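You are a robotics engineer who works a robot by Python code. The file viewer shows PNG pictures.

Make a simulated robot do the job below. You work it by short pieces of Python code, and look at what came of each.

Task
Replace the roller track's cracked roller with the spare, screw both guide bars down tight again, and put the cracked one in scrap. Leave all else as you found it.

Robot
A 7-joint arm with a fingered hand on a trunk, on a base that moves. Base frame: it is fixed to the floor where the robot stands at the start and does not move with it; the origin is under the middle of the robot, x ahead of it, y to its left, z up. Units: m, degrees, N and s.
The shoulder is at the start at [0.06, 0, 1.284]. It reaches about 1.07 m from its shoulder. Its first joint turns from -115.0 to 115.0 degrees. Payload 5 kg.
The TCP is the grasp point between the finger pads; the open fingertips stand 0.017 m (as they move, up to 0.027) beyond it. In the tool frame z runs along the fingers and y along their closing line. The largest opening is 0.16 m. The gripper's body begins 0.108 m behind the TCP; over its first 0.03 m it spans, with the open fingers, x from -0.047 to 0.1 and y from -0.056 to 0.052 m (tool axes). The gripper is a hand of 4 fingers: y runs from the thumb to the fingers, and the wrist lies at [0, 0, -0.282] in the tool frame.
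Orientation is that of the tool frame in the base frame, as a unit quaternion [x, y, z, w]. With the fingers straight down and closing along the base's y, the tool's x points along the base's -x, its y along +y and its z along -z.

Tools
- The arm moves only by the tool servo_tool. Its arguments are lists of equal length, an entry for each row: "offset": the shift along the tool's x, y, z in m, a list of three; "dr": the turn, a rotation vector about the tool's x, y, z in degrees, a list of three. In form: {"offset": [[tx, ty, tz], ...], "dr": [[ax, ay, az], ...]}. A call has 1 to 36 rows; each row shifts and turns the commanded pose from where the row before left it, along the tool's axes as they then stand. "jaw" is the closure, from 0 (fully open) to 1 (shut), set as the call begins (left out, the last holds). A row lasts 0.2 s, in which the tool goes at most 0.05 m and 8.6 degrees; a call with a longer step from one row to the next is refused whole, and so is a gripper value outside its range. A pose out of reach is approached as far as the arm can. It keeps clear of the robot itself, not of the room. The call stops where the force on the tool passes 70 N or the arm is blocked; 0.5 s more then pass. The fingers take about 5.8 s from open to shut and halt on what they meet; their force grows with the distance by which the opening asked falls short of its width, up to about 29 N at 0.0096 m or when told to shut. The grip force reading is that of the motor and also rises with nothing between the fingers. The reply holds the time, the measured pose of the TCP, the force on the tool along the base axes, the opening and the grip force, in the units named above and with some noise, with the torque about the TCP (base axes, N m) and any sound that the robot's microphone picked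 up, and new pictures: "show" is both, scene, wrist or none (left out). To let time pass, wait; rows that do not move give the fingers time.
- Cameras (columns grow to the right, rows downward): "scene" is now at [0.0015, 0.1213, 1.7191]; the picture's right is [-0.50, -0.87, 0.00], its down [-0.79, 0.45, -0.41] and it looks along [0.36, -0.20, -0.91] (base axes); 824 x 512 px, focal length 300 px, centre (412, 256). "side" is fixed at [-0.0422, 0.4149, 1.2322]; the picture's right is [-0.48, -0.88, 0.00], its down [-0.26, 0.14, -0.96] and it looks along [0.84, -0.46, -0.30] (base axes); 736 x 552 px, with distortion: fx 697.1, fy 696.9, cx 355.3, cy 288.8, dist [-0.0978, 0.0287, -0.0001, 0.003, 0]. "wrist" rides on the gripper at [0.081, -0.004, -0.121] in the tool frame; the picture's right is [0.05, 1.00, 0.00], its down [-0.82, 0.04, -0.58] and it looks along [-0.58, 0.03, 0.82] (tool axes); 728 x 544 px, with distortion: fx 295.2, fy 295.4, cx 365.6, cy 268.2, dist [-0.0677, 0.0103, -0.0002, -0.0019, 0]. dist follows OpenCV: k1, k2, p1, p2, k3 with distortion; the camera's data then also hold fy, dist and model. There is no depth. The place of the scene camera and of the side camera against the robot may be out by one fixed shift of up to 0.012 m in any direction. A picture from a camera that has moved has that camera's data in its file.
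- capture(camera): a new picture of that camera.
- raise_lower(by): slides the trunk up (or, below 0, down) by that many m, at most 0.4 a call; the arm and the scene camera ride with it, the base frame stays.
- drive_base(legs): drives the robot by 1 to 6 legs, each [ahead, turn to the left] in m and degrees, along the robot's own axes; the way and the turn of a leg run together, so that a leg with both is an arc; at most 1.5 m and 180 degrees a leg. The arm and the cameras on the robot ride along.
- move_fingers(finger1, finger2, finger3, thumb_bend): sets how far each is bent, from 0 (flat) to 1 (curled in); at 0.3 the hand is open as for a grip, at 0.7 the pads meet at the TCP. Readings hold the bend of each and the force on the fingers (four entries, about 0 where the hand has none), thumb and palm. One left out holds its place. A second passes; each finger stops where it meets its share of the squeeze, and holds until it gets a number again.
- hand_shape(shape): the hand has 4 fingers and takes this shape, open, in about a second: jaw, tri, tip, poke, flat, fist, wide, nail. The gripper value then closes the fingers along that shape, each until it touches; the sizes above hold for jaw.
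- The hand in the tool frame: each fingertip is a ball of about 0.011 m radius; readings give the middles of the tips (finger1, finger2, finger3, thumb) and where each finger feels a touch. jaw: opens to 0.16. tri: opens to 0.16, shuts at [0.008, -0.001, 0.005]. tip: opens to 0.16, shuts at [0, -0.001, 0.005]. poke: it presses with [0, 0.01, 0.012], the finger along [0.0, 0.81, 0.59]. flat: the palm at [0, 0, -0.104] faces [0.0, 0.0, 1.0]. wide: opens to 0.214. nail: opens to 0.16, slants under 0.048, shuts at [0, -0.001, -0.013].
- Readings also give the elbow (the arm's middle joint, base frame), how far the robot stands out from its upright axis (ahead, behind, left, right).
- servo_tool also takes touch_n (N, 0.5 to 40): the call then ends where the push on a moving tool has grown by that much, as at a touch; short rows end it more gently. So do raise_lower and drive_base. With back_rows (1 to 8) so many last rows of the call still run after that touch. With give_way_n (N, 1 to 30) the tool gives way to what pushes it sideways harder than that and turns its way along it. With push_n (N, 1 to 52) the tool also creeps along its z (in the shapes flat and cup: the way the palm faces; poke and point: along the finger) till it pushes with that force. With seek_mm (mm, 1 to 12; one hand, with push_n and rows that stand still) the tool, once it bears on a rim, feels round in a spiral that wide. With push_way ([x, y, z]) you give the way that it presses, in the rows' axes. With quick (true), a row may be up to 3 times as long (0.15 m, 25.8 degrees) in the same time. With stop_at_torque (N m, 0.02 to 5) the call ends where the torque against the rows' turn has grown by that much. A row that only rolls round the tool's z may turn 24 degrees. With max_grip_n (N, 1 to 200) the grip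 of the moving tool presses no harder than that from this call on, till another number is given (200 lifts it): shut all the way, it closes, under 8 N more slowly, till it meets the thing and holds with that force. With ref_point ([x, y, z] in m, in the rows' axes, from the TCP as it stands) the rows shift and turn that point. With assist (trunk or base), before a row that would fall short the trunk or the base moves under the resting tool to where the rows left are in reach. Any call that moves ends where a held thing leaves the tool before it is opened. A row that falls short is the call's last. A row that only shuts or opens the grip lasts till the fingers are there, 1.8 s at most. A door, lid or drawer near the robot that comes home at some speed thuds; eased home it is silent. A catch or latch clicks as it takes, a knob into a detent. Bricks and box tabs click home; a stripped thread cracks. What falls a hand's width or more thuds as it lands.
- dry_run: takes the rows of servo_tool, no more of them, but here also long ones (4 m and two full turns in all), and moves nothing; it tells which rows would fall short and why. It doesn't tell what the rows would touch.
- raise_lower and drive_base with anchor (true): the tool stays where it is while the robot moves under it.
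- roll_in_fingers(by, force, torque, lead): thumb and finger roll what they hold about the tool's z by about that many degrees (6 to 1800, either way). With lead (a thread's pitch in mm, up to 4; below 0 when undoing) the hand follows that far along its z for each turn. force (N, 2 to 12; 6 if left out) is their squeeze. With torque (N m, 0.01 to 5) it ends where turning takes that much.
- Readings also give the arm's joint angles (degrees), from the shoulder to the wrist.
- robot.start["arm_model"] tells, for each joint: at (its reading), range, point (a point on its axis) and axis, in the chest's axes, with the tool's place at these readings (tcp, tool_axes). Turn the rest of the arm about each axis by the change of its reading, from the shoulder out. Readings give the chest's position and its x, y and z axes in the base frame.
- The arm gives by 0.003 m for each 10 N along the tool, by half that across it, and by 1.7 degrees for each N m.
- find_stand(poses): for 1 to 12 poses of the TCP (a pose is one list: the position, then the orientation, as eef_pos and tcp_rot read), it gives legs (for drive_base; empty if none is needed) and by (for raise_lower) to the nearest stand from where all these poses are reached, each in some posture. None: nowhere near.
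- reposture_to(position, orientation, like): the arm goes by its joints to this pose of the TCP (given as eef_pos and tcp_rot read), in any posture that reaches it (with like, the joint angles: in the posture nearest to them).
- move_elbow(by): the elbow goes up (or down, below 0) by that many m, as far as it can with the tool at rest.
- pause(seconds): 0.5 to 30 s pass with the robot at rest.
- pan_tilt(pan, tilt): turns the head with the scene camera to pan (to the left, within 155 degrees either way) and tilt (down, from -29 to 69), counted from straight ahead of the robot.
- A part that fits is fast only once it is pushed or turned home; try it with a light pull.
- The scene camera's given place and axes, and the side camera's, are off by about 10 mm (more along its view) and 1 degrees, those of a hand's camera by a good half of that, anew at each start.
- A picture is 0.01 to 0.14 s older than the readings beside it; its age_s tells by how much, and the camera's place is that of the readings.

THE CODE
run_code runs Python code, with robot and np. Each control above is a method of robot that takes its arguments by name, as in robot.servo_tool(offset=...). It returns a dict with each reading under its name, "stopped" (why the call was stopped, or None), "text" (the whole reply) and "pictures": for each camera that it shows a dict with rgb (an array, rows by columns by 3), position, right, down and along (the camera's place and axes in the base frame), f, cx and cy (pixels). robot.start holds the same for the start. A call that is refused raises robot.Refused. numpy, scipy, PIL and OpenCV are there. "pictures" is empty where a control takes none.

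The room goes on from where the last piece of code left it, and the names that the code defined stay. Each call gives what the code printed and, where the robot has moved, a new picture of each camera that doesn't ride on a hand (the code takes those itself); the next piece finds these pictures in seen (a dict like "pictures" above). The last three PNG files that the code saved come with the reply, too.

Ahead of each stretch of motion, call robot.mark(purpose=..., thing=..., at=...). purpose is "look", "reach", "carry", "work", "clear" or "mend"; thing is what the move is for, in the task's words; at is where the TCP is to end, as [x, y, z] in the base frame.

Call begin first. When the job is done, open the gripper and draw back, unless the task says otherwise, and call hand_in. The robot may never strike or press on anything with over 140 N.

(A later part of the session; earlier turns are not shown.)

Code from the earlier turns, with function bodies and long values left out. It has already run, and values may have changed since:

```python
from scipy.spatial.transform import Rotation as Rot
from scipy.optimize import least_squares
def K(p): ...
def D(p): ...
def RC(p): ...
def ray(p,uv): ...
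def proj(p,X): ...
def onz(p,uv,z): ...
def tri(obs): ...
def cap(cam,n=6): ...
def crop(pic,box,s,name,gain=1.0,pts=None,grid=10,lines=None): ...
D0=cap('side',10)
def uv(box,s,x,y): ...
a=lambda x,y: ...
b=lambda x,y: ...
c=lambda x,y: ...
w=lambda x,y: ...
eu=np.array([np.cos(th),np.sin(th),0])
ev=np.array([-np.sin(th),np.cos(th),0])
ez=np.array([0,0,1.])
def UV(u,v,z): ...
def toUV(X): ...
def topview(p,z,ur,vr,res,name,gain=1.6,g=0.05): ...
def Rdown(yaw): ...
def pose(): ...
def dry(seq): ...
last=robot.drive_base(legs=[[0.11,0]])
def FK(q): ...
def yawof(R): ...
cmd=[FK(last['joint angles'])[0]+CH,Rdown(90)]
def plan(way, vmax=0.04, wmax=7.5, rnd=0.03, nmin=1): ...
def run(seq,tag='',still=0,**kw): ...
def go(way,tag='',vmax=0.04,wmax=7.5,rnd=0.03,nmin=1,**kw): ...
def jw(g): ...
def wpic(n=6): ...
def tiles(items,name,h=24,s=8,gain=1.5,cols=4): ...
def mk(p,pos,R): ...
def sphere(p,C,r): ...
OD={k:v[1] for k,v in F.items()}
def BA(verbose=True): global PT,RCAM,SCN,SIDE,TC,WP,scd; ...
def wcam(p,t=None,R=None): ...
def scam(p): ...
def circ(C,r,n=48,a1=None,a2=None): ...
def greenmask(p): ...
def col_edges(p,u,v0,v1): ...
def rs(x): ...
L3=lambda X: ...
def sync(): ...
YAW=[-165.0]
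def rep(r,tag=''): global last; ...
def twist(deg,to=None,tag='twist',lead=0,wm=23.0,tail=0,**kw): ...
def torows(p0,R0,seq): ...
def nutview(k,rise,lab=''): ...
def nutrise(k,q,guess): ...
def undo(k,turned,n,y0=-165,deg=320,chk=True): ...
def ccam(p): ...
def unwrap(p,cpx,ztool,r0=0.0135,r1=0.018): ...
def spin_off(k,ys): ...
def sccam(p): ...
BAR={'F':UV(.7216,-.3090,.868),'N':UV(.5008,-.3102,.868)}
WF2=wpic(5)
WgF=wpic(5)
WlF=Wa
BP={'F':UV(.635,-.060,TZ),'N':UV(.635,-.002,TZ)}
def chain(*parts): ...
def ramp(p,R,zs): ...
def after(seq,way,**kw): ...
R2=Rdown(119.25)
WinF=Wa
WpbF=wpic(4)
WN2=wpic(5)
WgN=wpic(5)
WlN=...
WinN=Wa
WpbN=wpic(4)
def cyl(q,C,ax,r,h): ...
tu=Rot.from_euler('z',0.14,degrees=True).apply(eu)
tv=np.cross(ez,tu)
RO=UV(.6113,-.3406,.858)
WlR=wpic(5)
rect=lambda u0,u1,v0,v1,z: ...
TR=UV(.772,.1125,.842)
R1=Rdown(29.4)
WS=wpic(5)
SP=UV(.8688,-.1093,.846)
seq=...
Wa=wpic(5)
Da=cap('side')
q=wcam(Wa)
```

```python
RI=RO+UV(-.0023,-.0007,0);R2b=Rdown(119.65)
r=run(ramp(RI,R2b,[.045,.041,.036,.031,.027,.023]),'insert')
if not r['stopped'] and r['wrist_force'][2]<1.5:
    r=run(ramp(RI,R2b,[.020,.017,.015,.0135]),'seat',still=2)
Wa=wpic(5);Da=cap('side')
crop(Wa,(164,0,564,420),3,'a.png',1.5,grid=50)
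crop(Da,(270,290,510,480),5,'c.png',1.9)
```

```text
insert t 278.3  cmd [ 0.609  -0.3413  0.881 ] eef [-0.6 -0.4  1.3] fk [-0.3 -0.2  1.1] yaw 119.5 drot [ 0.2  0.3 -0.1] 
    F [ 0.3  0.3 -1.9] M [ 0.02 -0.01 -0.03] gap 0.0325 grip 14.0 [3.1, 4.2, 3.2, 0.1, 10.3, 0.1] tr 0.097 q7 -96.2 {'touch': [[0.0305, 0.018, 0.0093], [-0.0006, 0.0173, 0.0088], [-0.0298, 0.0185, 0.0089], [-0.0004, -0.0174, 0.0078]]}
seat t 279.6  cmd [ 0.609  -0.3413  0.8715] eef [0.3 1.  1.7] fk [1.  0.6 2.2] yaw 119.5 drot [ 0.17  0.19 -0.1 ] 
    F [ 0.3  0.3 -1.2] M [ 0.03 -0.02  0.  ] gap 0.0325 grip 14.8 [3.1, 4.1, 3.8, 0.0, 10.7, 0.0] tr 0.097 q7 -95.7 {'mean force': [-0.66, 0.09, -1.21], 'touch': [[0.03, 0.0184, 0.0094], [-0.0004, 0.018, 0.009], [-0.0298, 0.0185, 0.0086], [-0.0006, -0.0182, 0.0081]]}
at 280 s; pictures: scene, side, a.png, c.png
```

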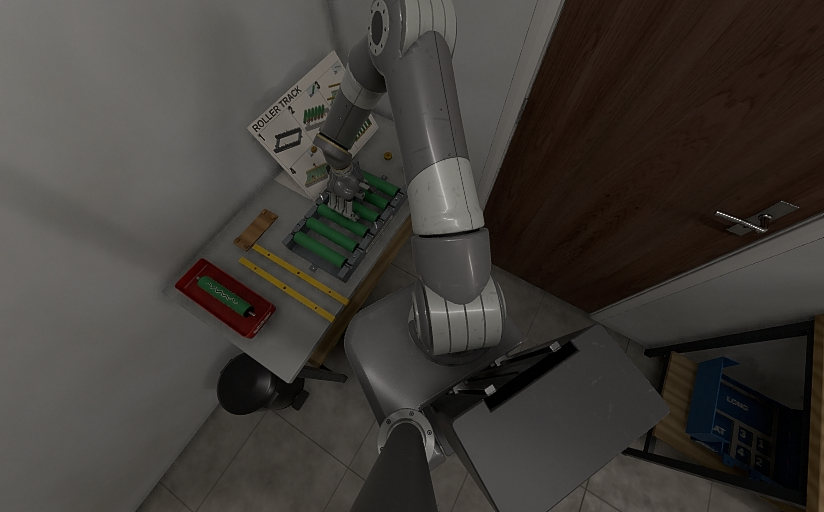

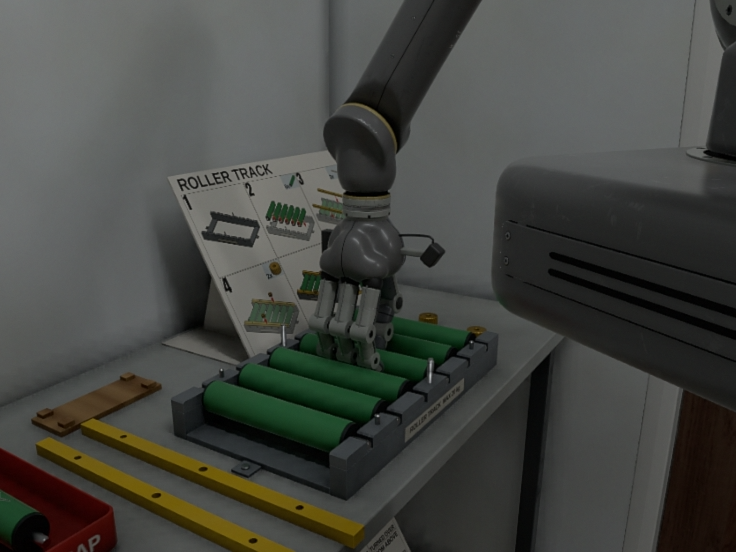

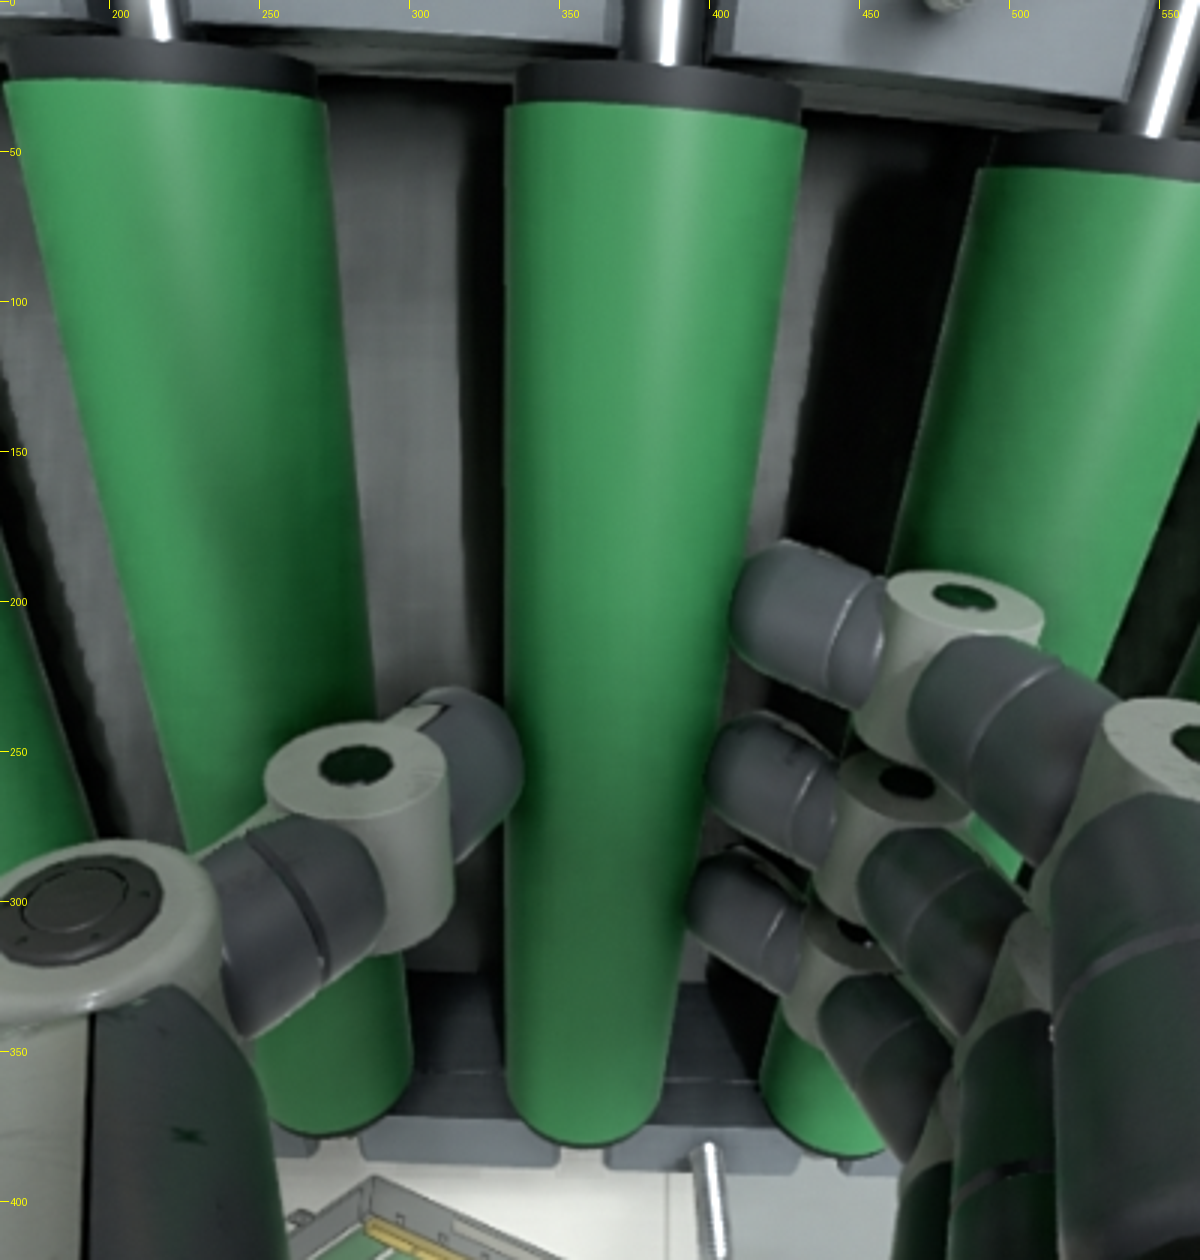

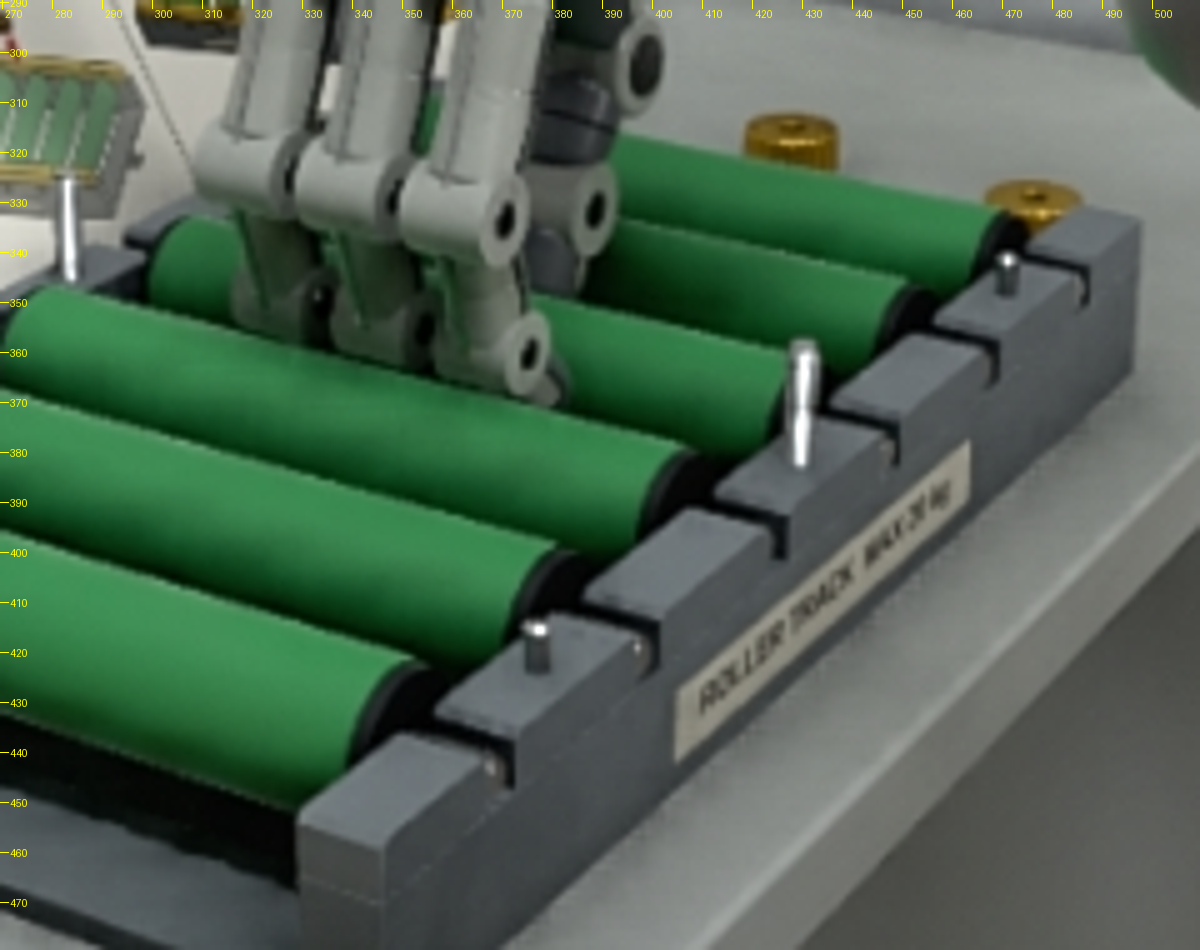

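```python
def holec(p,g,h=14):
    iu,iv=int(round(g[0])),int(round(g[1]));a=p['rgb'][iv-h:iv+h+1,iu-h:iu+h+1];f=a[...,0]-a[...,2]*.5
    from scipy import ndimage as ni
    hi=np.percentile(f,80);lo=f[h-2:h+3,h-2:h+3].min();m=f<(hi*.62+lo*.38);lab,n=ni.label(m)
    ids=lab[h-2:h+3,h-2:h+3];k=np.bincount(ids[ids>0]).argmax();M=ni.binary_dilation(lab==k)
    ww=np.clip((hi-f)/(hi-lo)*1.8-.15,0,1)*M;yy,xx=np.mgrid[-h:h+1,-h:h+1]
    return np.array([iu+(ww*xx).sum()/ww.sum(),iv+(ww*yy).sum()/ww.sum()])
def baredges(p,rows):
    out=[]
    for v in rows:
        a=p['rgb'][v-1:v+2].mean(0);f=a[:,0]-a[:,2];u=int(385-v*.069)
        if f[u]<35:continue
        th=np.median(f[u-4:u+5])*.5;l=u;r_=u
        while f[l]>th:l-=1
        while f[r_]>th:r_+=1
        out.append((v,l+(th-f[l])/(f[l+1]-f[l]),r_-(th-f[r_])/(f[r_-1]-f[r_])))
    return np.array(out)
def barfit(p,g0=(368,257),g1=(357,391),usec=True):
    q=mk(p,TC,RCAM);E=baredges(p,list(range(6,170,8))+list(range(325,380,6))+list(range(402,424,5)))
    h1=holec(p,g1,9);h0=holec(p,g0,13) if usec else None
    def f(x):
        C=x[:3];R=Rot.from_euler('zy',x[3:5],degrees=True);ax,ay,az=R.as_matrix().T;r=[]
        def loc(u_):
            o,d=ray(q,u_);X=o+d*((C-o)@az)/(d@az);return np.array([(X-C)@ax,(X-C)@ay])
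        for v,l,r_ in E: r+=[(loc((l,v))[1]+x[5]/2)*1e3,(loc((r_,v))[1]-x[5]/2)*1e3]
        if usec: r+=list((proj(q,C)[0]-h0)*.7)
        else: r+=[x[0]*100]
        r+=list((proj(q,C-ax*.1242)[0]-h1)*.7);r+=[(x[5]-.018)*3e3]
        return np.array(r)
    s=least_squares(f,[0,0,.004,0,0,.018],loss='soft_l1',f_scale=.2,x_scale=[.001,.001,.001,1,1,.001])
    print('bar in tool: xyz',(s.x[:3]*1e3).round(2),'yaw %.2f pitch %.2f w %.2f rms %.2f'%(s.x[3],s.x[4],s.x[5]*1e3,s.fun.std()),h0,h1)
    return s.x
print('gF');barfit(WgF,usec=False,g1=(357,393));print('lF');barfit(WlF,usec=False,g1=(357,393));print('inF');barfit(WinF,g1=(358,393));print('pF');xpF=barfit(WpbF,g0=(368,255),g1=(358,390))
print('gN');barfit(WgN,usec=False,g1=(356,392));print('lN');barfit(WlN,usec=False,g1=(356,392));print('inN');barfit(WinN,g1=(355,392));print('pN');xpN=barfit(WpbN,g0=(368,255),g1=(355,390))
robot.mark(purpose='clear',thing='spare roller',at=L3(RI+ez*.07))
run([tuple(cmd)],'open',jaw=jw(0.038))
RgN=Rdown(119.25-xpN[3]+0.3);gN=BP['N']+R2.apply([xpN[0],xpN[1]-.0003,0])
print(toUV(gN),yawof(RgN))
robot.mark(purpose='reach',thing='near guide bar',at=L3(gN+ez*.0165))
r=run(after(ramp(RI,R2b,[.017,.023,.032]),[(RI+ez*.085,R2b),(gN+ez*.12,RgN),(gN+ez*.06,RgN)],vmax=0.04,rnd=0.02),'to bar')
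Da=cap('side',8);crop(Da,(160,290,510,500),4,'c.png',1.9)
```

```text
gF
bar in tool: xyz [-0.07  0.17  2.41] yaw 0.04 pitch 0.25 w 18.00 rms 0.09 None [357.5335 393.2297]
lF
bar in tool: xyz [0.05 0.22 2.07] yaw 0.01 pitch 0.38 w 18.00 rms 0.10 None [357.7513 393.2054]
inF
bar in tool: xyz [0.19 0.31 2.69] yaw 0.02 pitch 0.03 w 18.03 rms 0.07 [368.0035 257.7398] [357.9446 393.1635]
pF
bar in tool: xyz [0.07 0.3  5.62] yaw -0.18 pitch 0.04 w 18.03 rms 0.05 [367.9984 254.8431] [358.416  389.7959]
gN
bar in tool: xyz [159.72   0.38 -26.25] yaw 2.63 pitch -51.46 w 0.20 rms 6.38 None [357.1836 392.1866]
lN
bar in tool: xyz [152.03   1.05 -20.63] yaw 2.95 pitch -55.94 w 0.18 rms 6.35 None [356.4207 392.5595]
inN
bar in tool: xyz [-1.04 -0.02  4.36] yaw 0.99 pitch 0.11 w 18.01 rms 0.06 [367.0457 257.887 ] [354.669  391.8576]
pN
bar in tool: xyz [-1.12  0.38  5.7 ] yaw 0.77 pitch 0.31 w 18.02 rms 0.06 [367.9409 256.6734] [355.8805 389.8513]
open t 280.7  cmd [ 0.609  -0.3413  0.8715] eef [0.5 0.6 1.3] fk [ 1.  -0.2  1.4] yaw 119.5 drot [ 0.31  0.28 -0.1 ] 
    F [ 0.8 -1.   1.8] M [ 0.12 -0.02  0.  ] gap 0.0371 grip 0.1 [0.6, 1.2, 1.3, 0.1, 0.1, 0.0] tr 0.097 q7 -95.9 {'mean force': [-0.08, -0.23, 1.68], 'touch': [[0.0298, 0.0548, -0.0032], [0.0001, 0.0542, -0.0031], [-0.0296, 0.0543, -0.0021], None]}
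[0.6391 0.0001 0.82  ] 118.78177449071487
to bar t 284.4  cmd [0.6391 0.0001 0.88  ] eef [0.7 1.8 3.4] fk [1.  0.  3.2] yaw 119.0 drot [ 0.08 -0.14  0.18] 
    F [ 0.3 -1.2  0.7] M [0.06 0.   0.01] gap 0.039 grip 0.1 [0.0, 0.0, 0.0, 0.0, 0.1, 0.1] tr 0.097 q7 -51.5
at 284 s; pictures: scene, side, c.png
```

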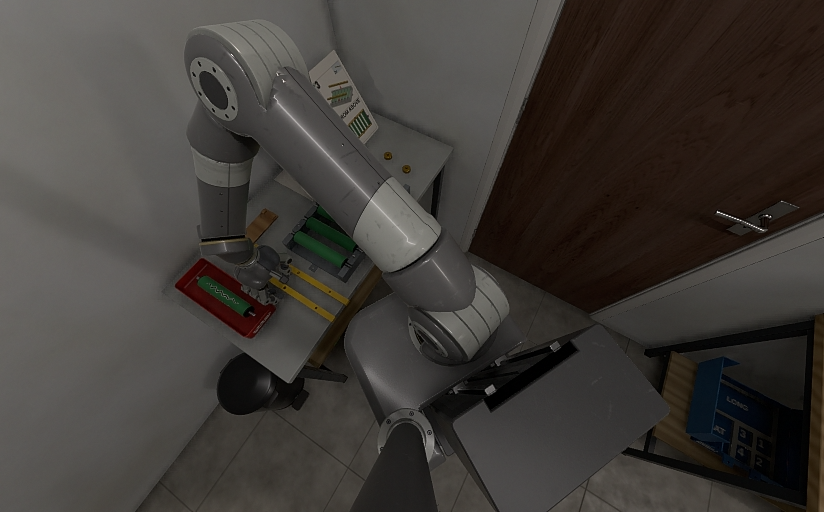

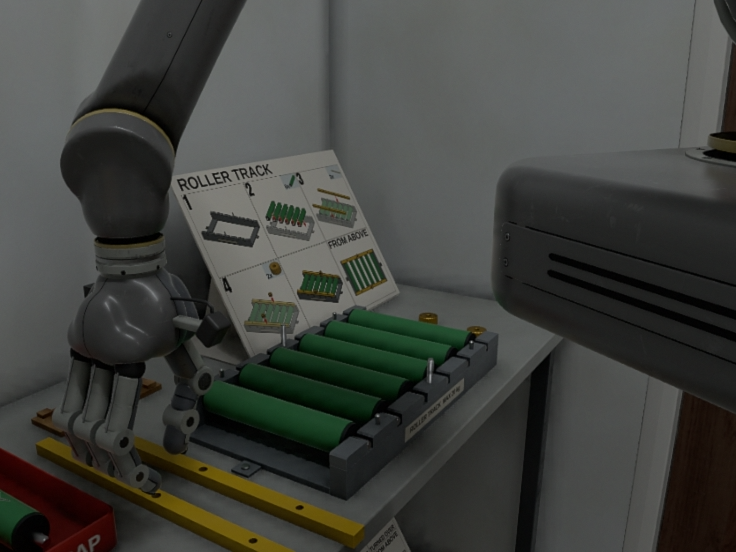

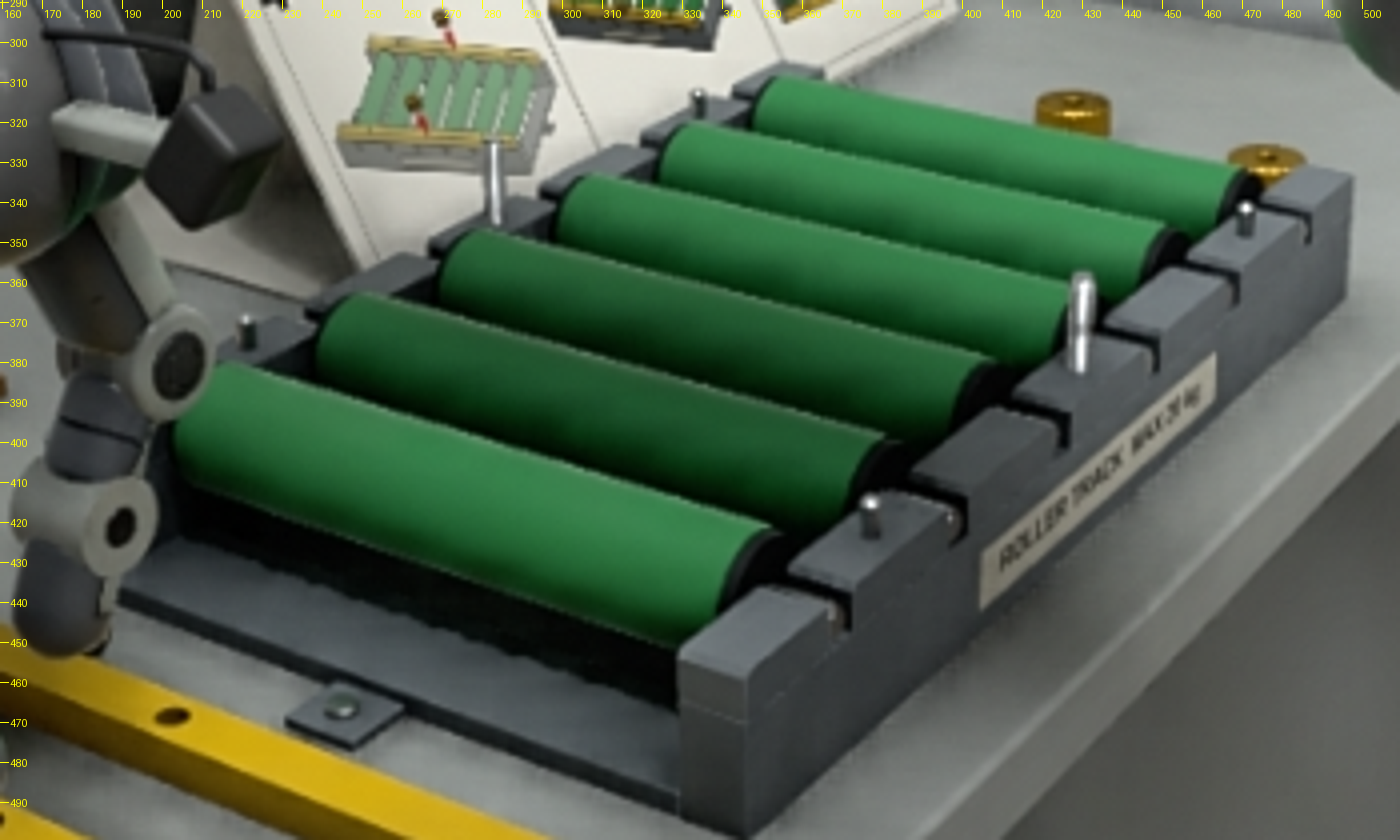

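```python
r=run(ramp(gN,RgN,[.057,.050,.040,.030,.023,.018,.0155,.0145]),'down',jaw=jw(.027),still=2)
Wa=wpic(4);x=barfit(Wa,g0=(368,256),g1=(357,390))
```

```text
down t 286.6  cmd [0.6391 0.0001 0.8345] eef [ 0.9 -0.4  3.9] fk [-0.4  0.9  3.7] yaw 119.0 drot [ 0.08 -0.14  0.18] 
    F [-0.   0.9  4.6] M [-0.03  0.01 -0.02] gap 0.0265 grip 0.0 [1.2, 0.4, 0.0, 0.0, 4.1, 0.1] tr 0.097 q7 -47.9 {'mean force': [0.13, 0.1, 5.45], 'touch': [[0.032, 0.0216, 0.0193], [0.0026, 0.0222, 0.0191], None, [0.0021, -0.0278, 0.0186]]}
bar in tool: xyz [-0.38  0.14  5.58] yaw 0.30 pitch 0.18 w 18.02 rms 0.06 [367.5355 255.5914] [356.8413 389.8045]
at 287 s; pictures: scene, side
```

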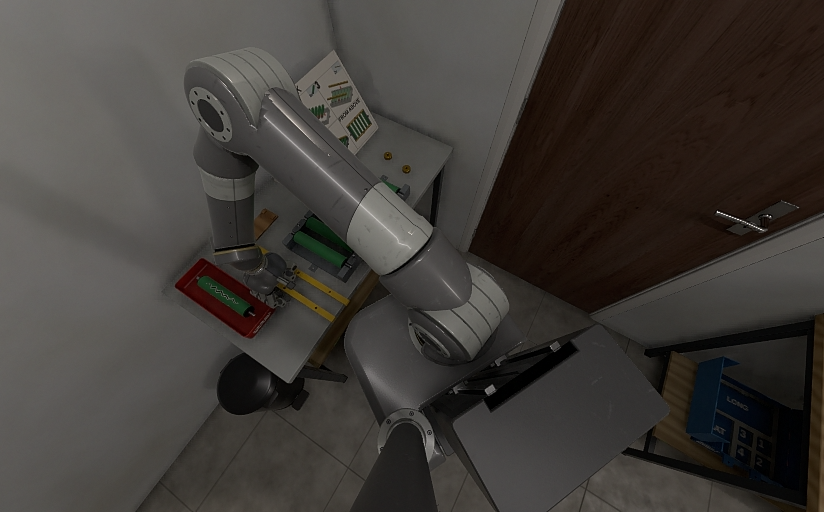

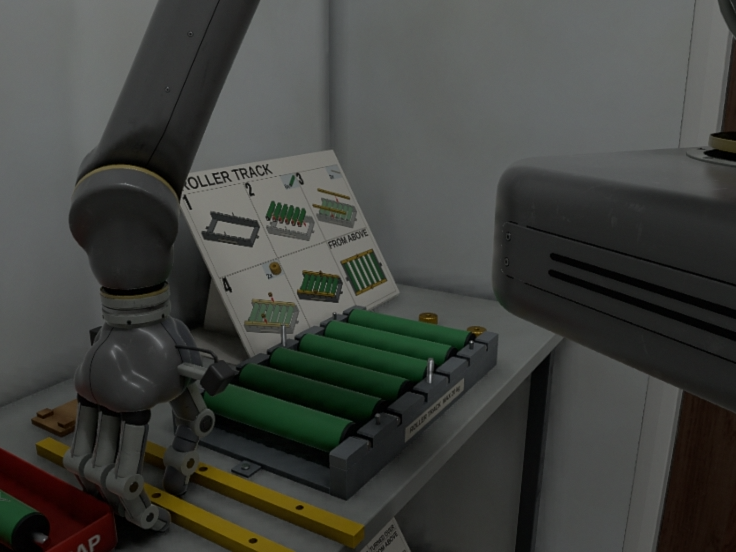

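```python
run([(gN+ez*.0155,RgN)],'grip',jaw=jw(0.008),max_grip_n=13,still=5)
robot.mark(purpose='carry',thing='near guide bar',at=L3(BAR['N']+ez*.02))
r=run(ramp(gN,RgN,[.018,.023,.030]),'lift')
Wa=wpic(4);x=barfit(Wa,g0=(368,256),g1=(357,390));Da=cap('side')
crop(Wa,(164,0,564,450),2.5,'a.png',1.4,grid=50);crop(Da,(20,390,380,552),4,'c.png',1.9)
```

```text
grip t 287.9  cmd [0.6391 0.0001 0.8355] eef [ 0.  -1.2  3. ] fk [ 0.6 -0.   3.3] yaw 119.0 drot [-0.03 -0.11  0.18] 
    F [ 0.  -0.1  3.1] M [ 0.   -0.01 -0.02] gap 0.0154 grip 13.4 [4.3, 3.8, 3.2, 0.0, 11.4, 0.1] tr 0.097 q7 -47.8 {'mean force': [0.62, -1.09, 3.64], 'touch': [[0.0299, 0.0091, 0.0079], [-0.0001, 0.0091, 0.0066], [-0.03, 0.0077, 0.0061], [0.0, -0.0104, 0.0056]]}
lift t 288.9  cmd [0.6391 0.0001 0.85  ] eef [0.7 0.7 1.8] fk [ 0.9 -0.   2.2] yaw 119.0 drot [ 0.19 -0.17  0.18] 
    F [-1.  -0.1 -0.7] M [ 0.03  0.01 -0.01] gap 0.0154 grip 12.9 [3.5, 3.4, 3.3, 0.0, 10.3, 0.0] tr 0.097 q7 -48.9 {'touch': [[0.0301, 0.008, 0.0057], [0.0, 0.0083, 0.0057], [-0.0295, 0.0084, 0.0055], [0.0005, -0.0103, 0.0047]]}
bar in tool: xyz [-0.24 -0.8   5.21] yaw 0.19 pitch 0.34 w 17.99 rms 0.07 [365.2617 255.5964] [355.9959 389.8108]
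at 289 s; pictures: scene, side, a.png, c.png
```

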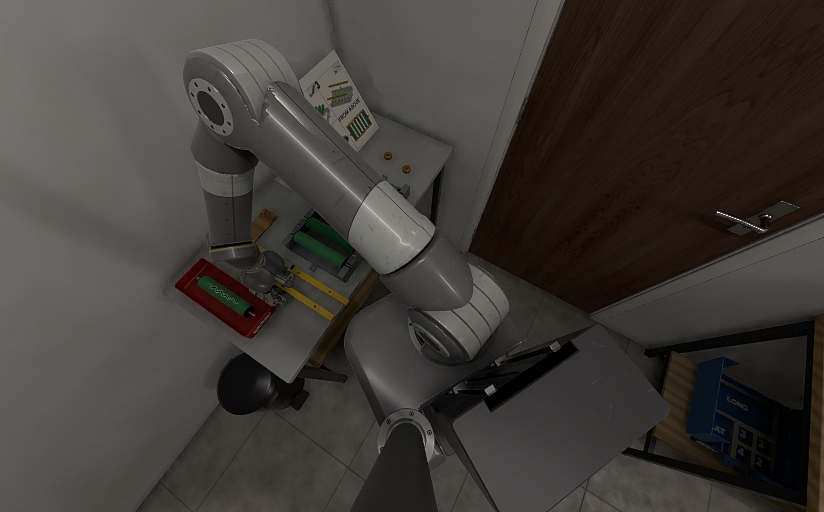

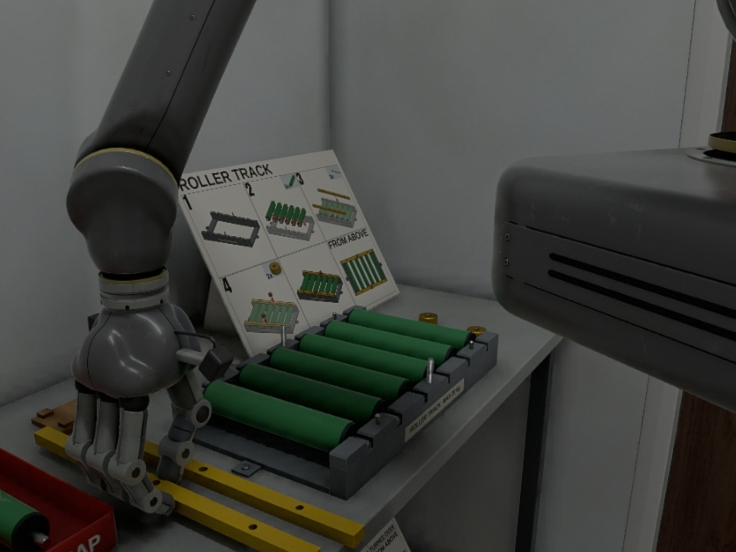

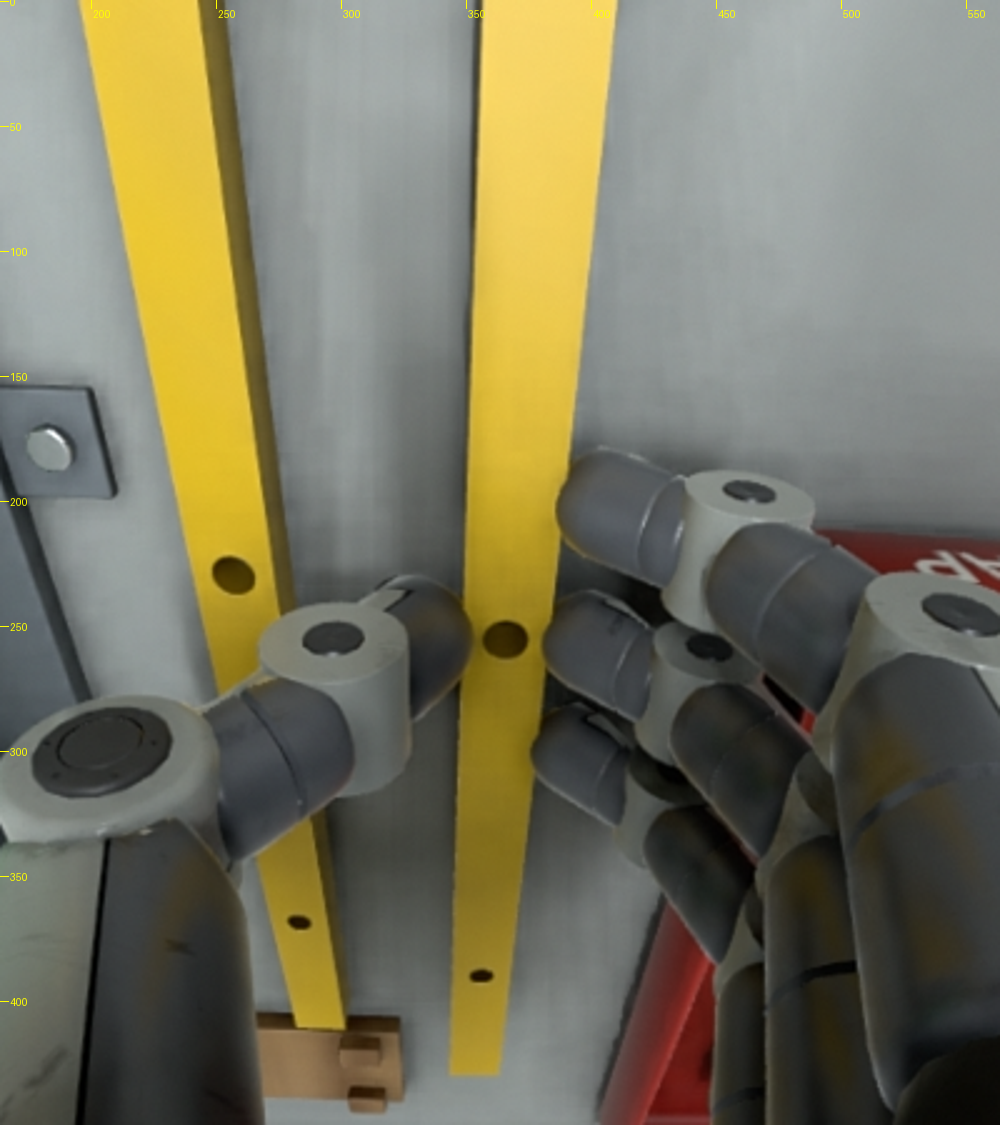

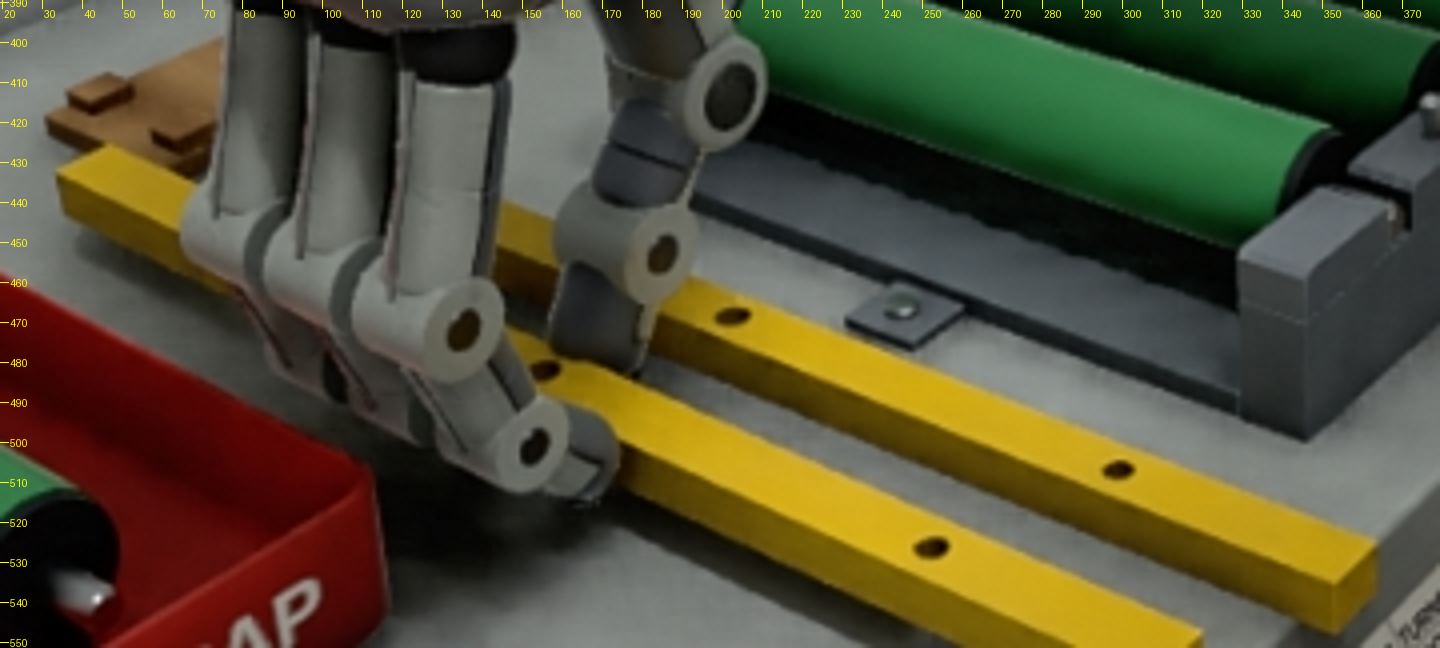

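```python
_be=baredges
def baredges(p,rows):
    E=_be(p,rows);wd=E[:,2]-E[:,1];ok=np.abs(wd-(54.5-E[:,0]*.08))<3;return E[ok]
xg=barfit(WgN,usec=False,g1=(357,392));xl=barfit(WlN,usec=False,g1=(356,392))
STUD={'N':onz(ccam(WN2),(366.0,242.3),.8985),'F':onz(ccam(WF2),(367.3,241.6),.8985)}
print({k:toUV(v) for k,v in STUD.items()})
def over(k,x,R,z): p=STUD[k]-R.apply([x[0],x[1],0]);p[2]=z;return p
R3=Rdown(209.1+x[3]-xg[3]);hN=over('N',x,R3,.9215);print(toUV(hN),yawof(R3))
seq=plan([(gN+ez*.128,RgN),(hN+ez*.028,R3),(hN,R3)],vmax=0.03,wmax=6.5,rnd=0.014)
r=run(seq,'carry');YAW[0]=209.1+x[3]-xg[3]
Wa=wpic(5);x=barfit(Wa,g0=(366,256),g1=(356,390));Da=cap('side',8)
crop(Wa,(0,0,728,544),2,'a.png',1.3,grid=50)
crop(Da,(320,290,510,470),7,'c.png',1.9)
```

```text
bar in tool: xyz [1.11 0.52 3.31] yaw 0.51 pitch -0.11 w 18.01 rms 0.19 None [357.1833 392.1863]
bar in tool: xyz [-0.31  0.42  3.35] yaw 0.68 pitch 0.14 w 17.99 rms 0.06 None [356.4207 392.5595]
{'N': array([ 0.5014, -0.3096,  0.8985]), 'F': array([ 0.7217, -0.3091,  0.8985])}
[ 0.5006 -0.3098  0.9215] -151.21974972874472
carry t 293.3  cmd [ 0.5006 -0.3098  0.9215] eef [0.4 0.2 0. ] fk [ 0.  -0.2  0.8] yaw -151.6 drot [ 0.31 -0.08 -0.37] 
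    F [0.9 0.4 0.2] M [-0.01 -0.02 -0.01] gap 0.0154 grip 12.7 [3.5, 3.3, 3.3, 0.0, 10.1, 0.1] tr 0.097 q7 -169.6 {'touch': [[0.0298, 0.008, 0.0064], [-0.0009, 0.008, 0.0057], [-0.0302, 0.0076, 0.0053], [-0.0004, -0.0096, 0.0047]]}
bar in tool: xyz [-0.32 -0.86  4.95] yaw 0.19 pitch 0.43 w 18.01 rms 0.18 [363.7751 256.0158] [356.1698 389.9177]
at 293 s; pictures: scene, side, a.png, c.png
```

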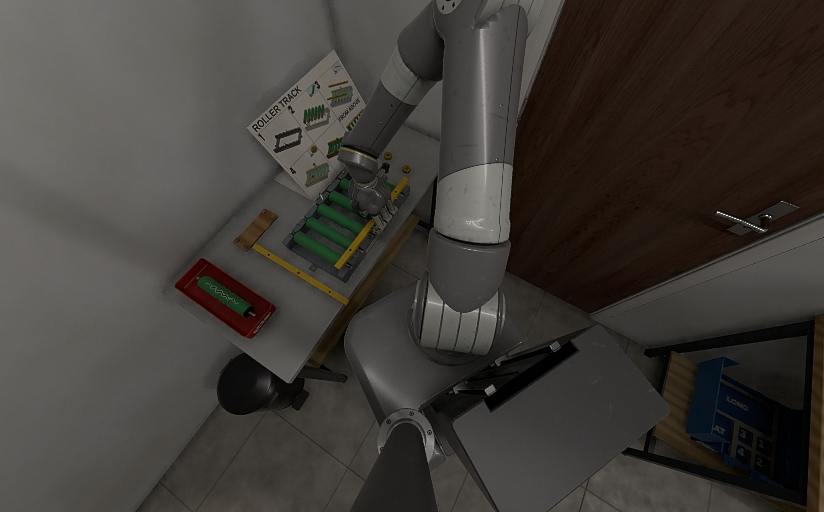

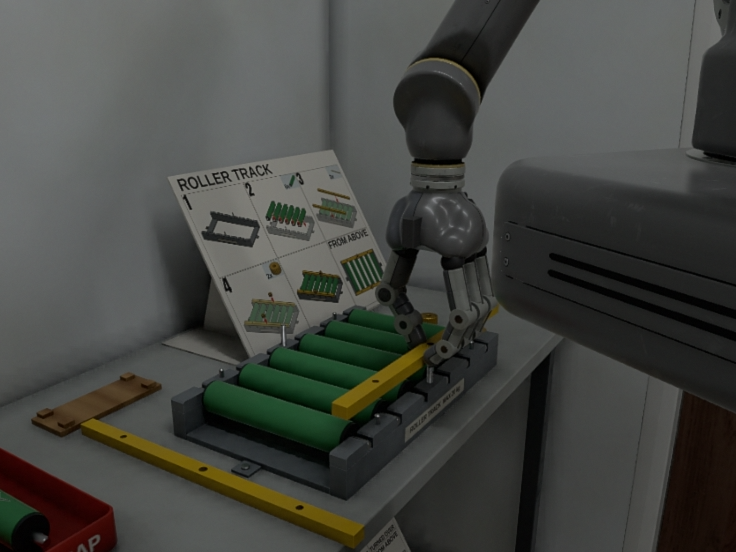

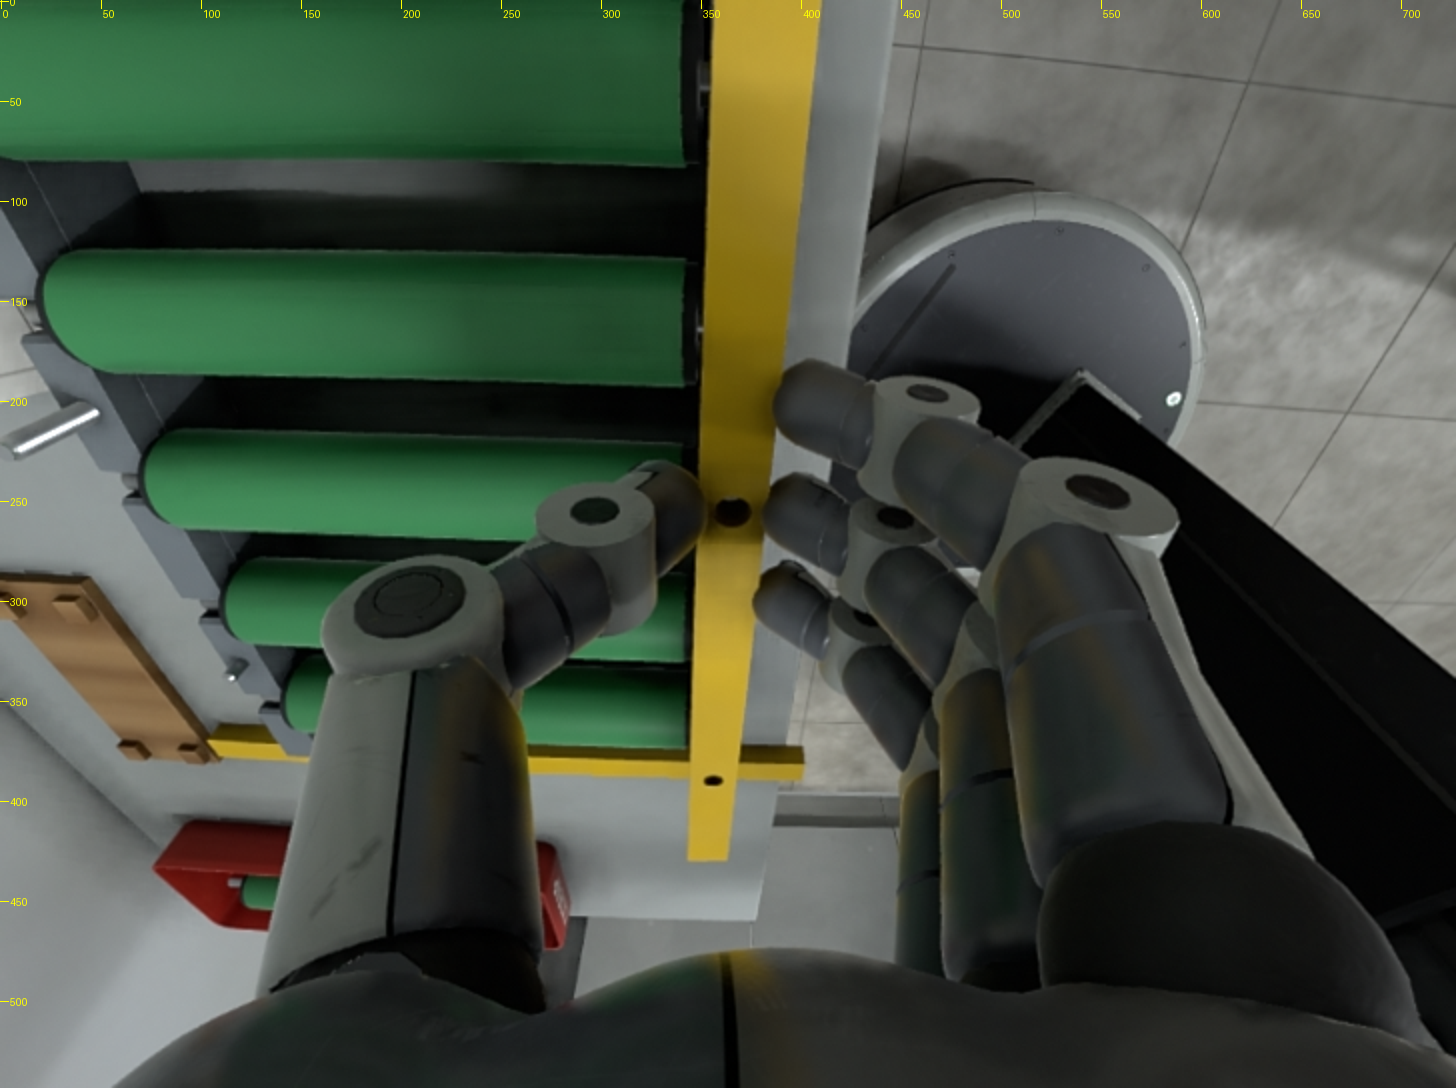

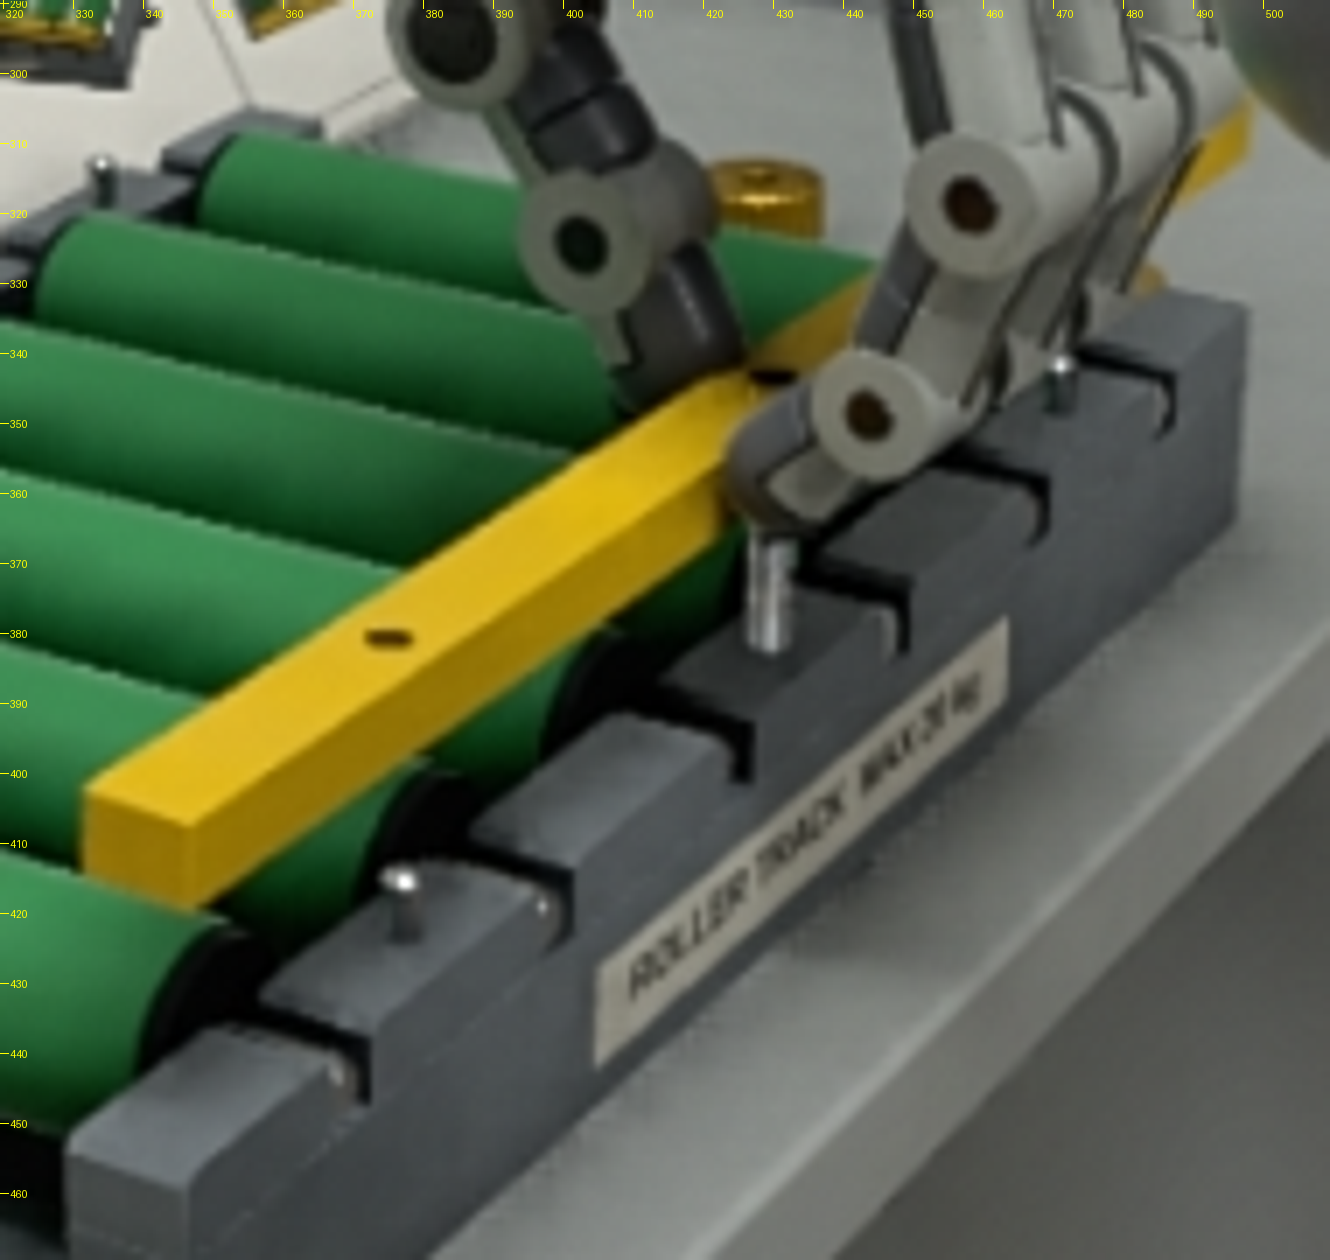

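```python
def sideerr(pairs):
    for nm,X,px in pairs:
        f=lambda s:proj(SIDE,X+eu*s[0]+ez*s[1])[0]-px
        s=least_squares(f,[0,0.03]).x;print(nm,'du %.2f mm  dz %.2f mm'%tuple(s*1e3))
print('per mm of v:',proj(SIDE,PT['nutN']+ev*.001)[0]-proj(SIDE,PT['nutN'])[0],'u:',proj(SIDE,PT['nutN']+eu*.001)[0]-proj(SIDE,PT['nutN'])[0])
c7=lambda x_,y_:np.array(uv((320,290),7,x_,y_))
sideerr([('mid',PT['nutN']-ez*.0142,c7(771,377)),('L',PT['hNL'],holec(Da,c7(389,638),7)),('Lf',PT['barN_Lf'],c7(190,826)),('Rf',PT['barN_Rf'],c7(1251,100)),
('pinL',PT['hNL'],c7(402,880)),('pinR',PT['hNR'],c7(1060,365)),('studbase',PT['nutN']-ez*.0142,c7(769,645)),('origL',PT['hNL'],holec(D0,OD['hNL'],7))])
```

```text
per mm of v: [-0.3774  0.2809] u: [-0.7556 -0.1756]
mid du 1.26 mm  dz 35.01 mm
L du 2.61 mm  dz 34.90 mm
Lf du 4.19 mm  dz 34.76 mm
Rf du -2.29 mm  dz 32.44 mm
pinL du 0.03 mm  dz -4.27 mm
pinR du 0.06 mm  dz -4.38 mm
studbase du -0.15 mm  dz -14.16 mm
origL du -0.38 mm  dz 0.07 mm
at 293 s; pictures: none, as the robot has not moved
```

```python
YAW[0]+=0.8;R3=Rdown(YAW[0]);hN=hN+UV(-.0009,-.0002,0)
r=run(ramp(hN,R3,[-.0005,-.001,-.002,-.004,-.006,-.008,-.010]),'onto stud',still=2)
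Wa=wpic(5);x=barfit(Wa,g0=(366,256),g1=(356,390));Da=cap('side',8)
def sidebar(Da,k,dz):
    out=[]
    for nm,X in [('L',PT['h%sL'%k]),('mid',PT['nut'+k]-ez*.0142),('R',PT['h%sR'%k])]:
        try: out.append((nm,X,holec(Da,proj(SIDE,X+ez*dz)[0],6)))
        except Exception as e: print(nm,'not seen')
    sideerr(out);return [o[2] for o in out]
pts=sidebar(Da,'N',.025)
crop(Da,(320,290,510,470),7,'c.png',1.9,pts=pts)
```

```text
onto stud t 295.1  cmd [ 0.4997 -0.31    0.9115] eef [1.1 0.8 1.7] fk [0.7 0.3 1.2] yaw -150.7 drot [ 0.31 -0.08 -0.25] 
    F [ 0.9  0.9 -1.1] M [0.   0.02 0.  ] gap 0.0154 grip 12.5 [3.5, 3.4, 3.5, 0.0, 10.1, 0.0] tr 0.097 q7 -168.8 {'mean force': [0.27, 0.18, -0.75], 'touch': [[0.0304, 0.008, 0.0057], [-0.0001, 0.0075, 0.0057], [-0.0297, 0.0084, 0.0065], [-0.0002, -0.0098, 0.0044]]}
bar in tool: xyz [-0.12 -0.86  4.76] yaw 0.18 pitch 0.46 w 17.99 rms 0.15 [364.02   255.8533] [356.1674 389.9405]
L du 0.11 mm  dz 25.59 mm
mid du 0.45 mm  dz 25.46 mm
R du 3.11 mm  dz 30.07 mm
at 295 s; pictures: scene, side, c.png
```

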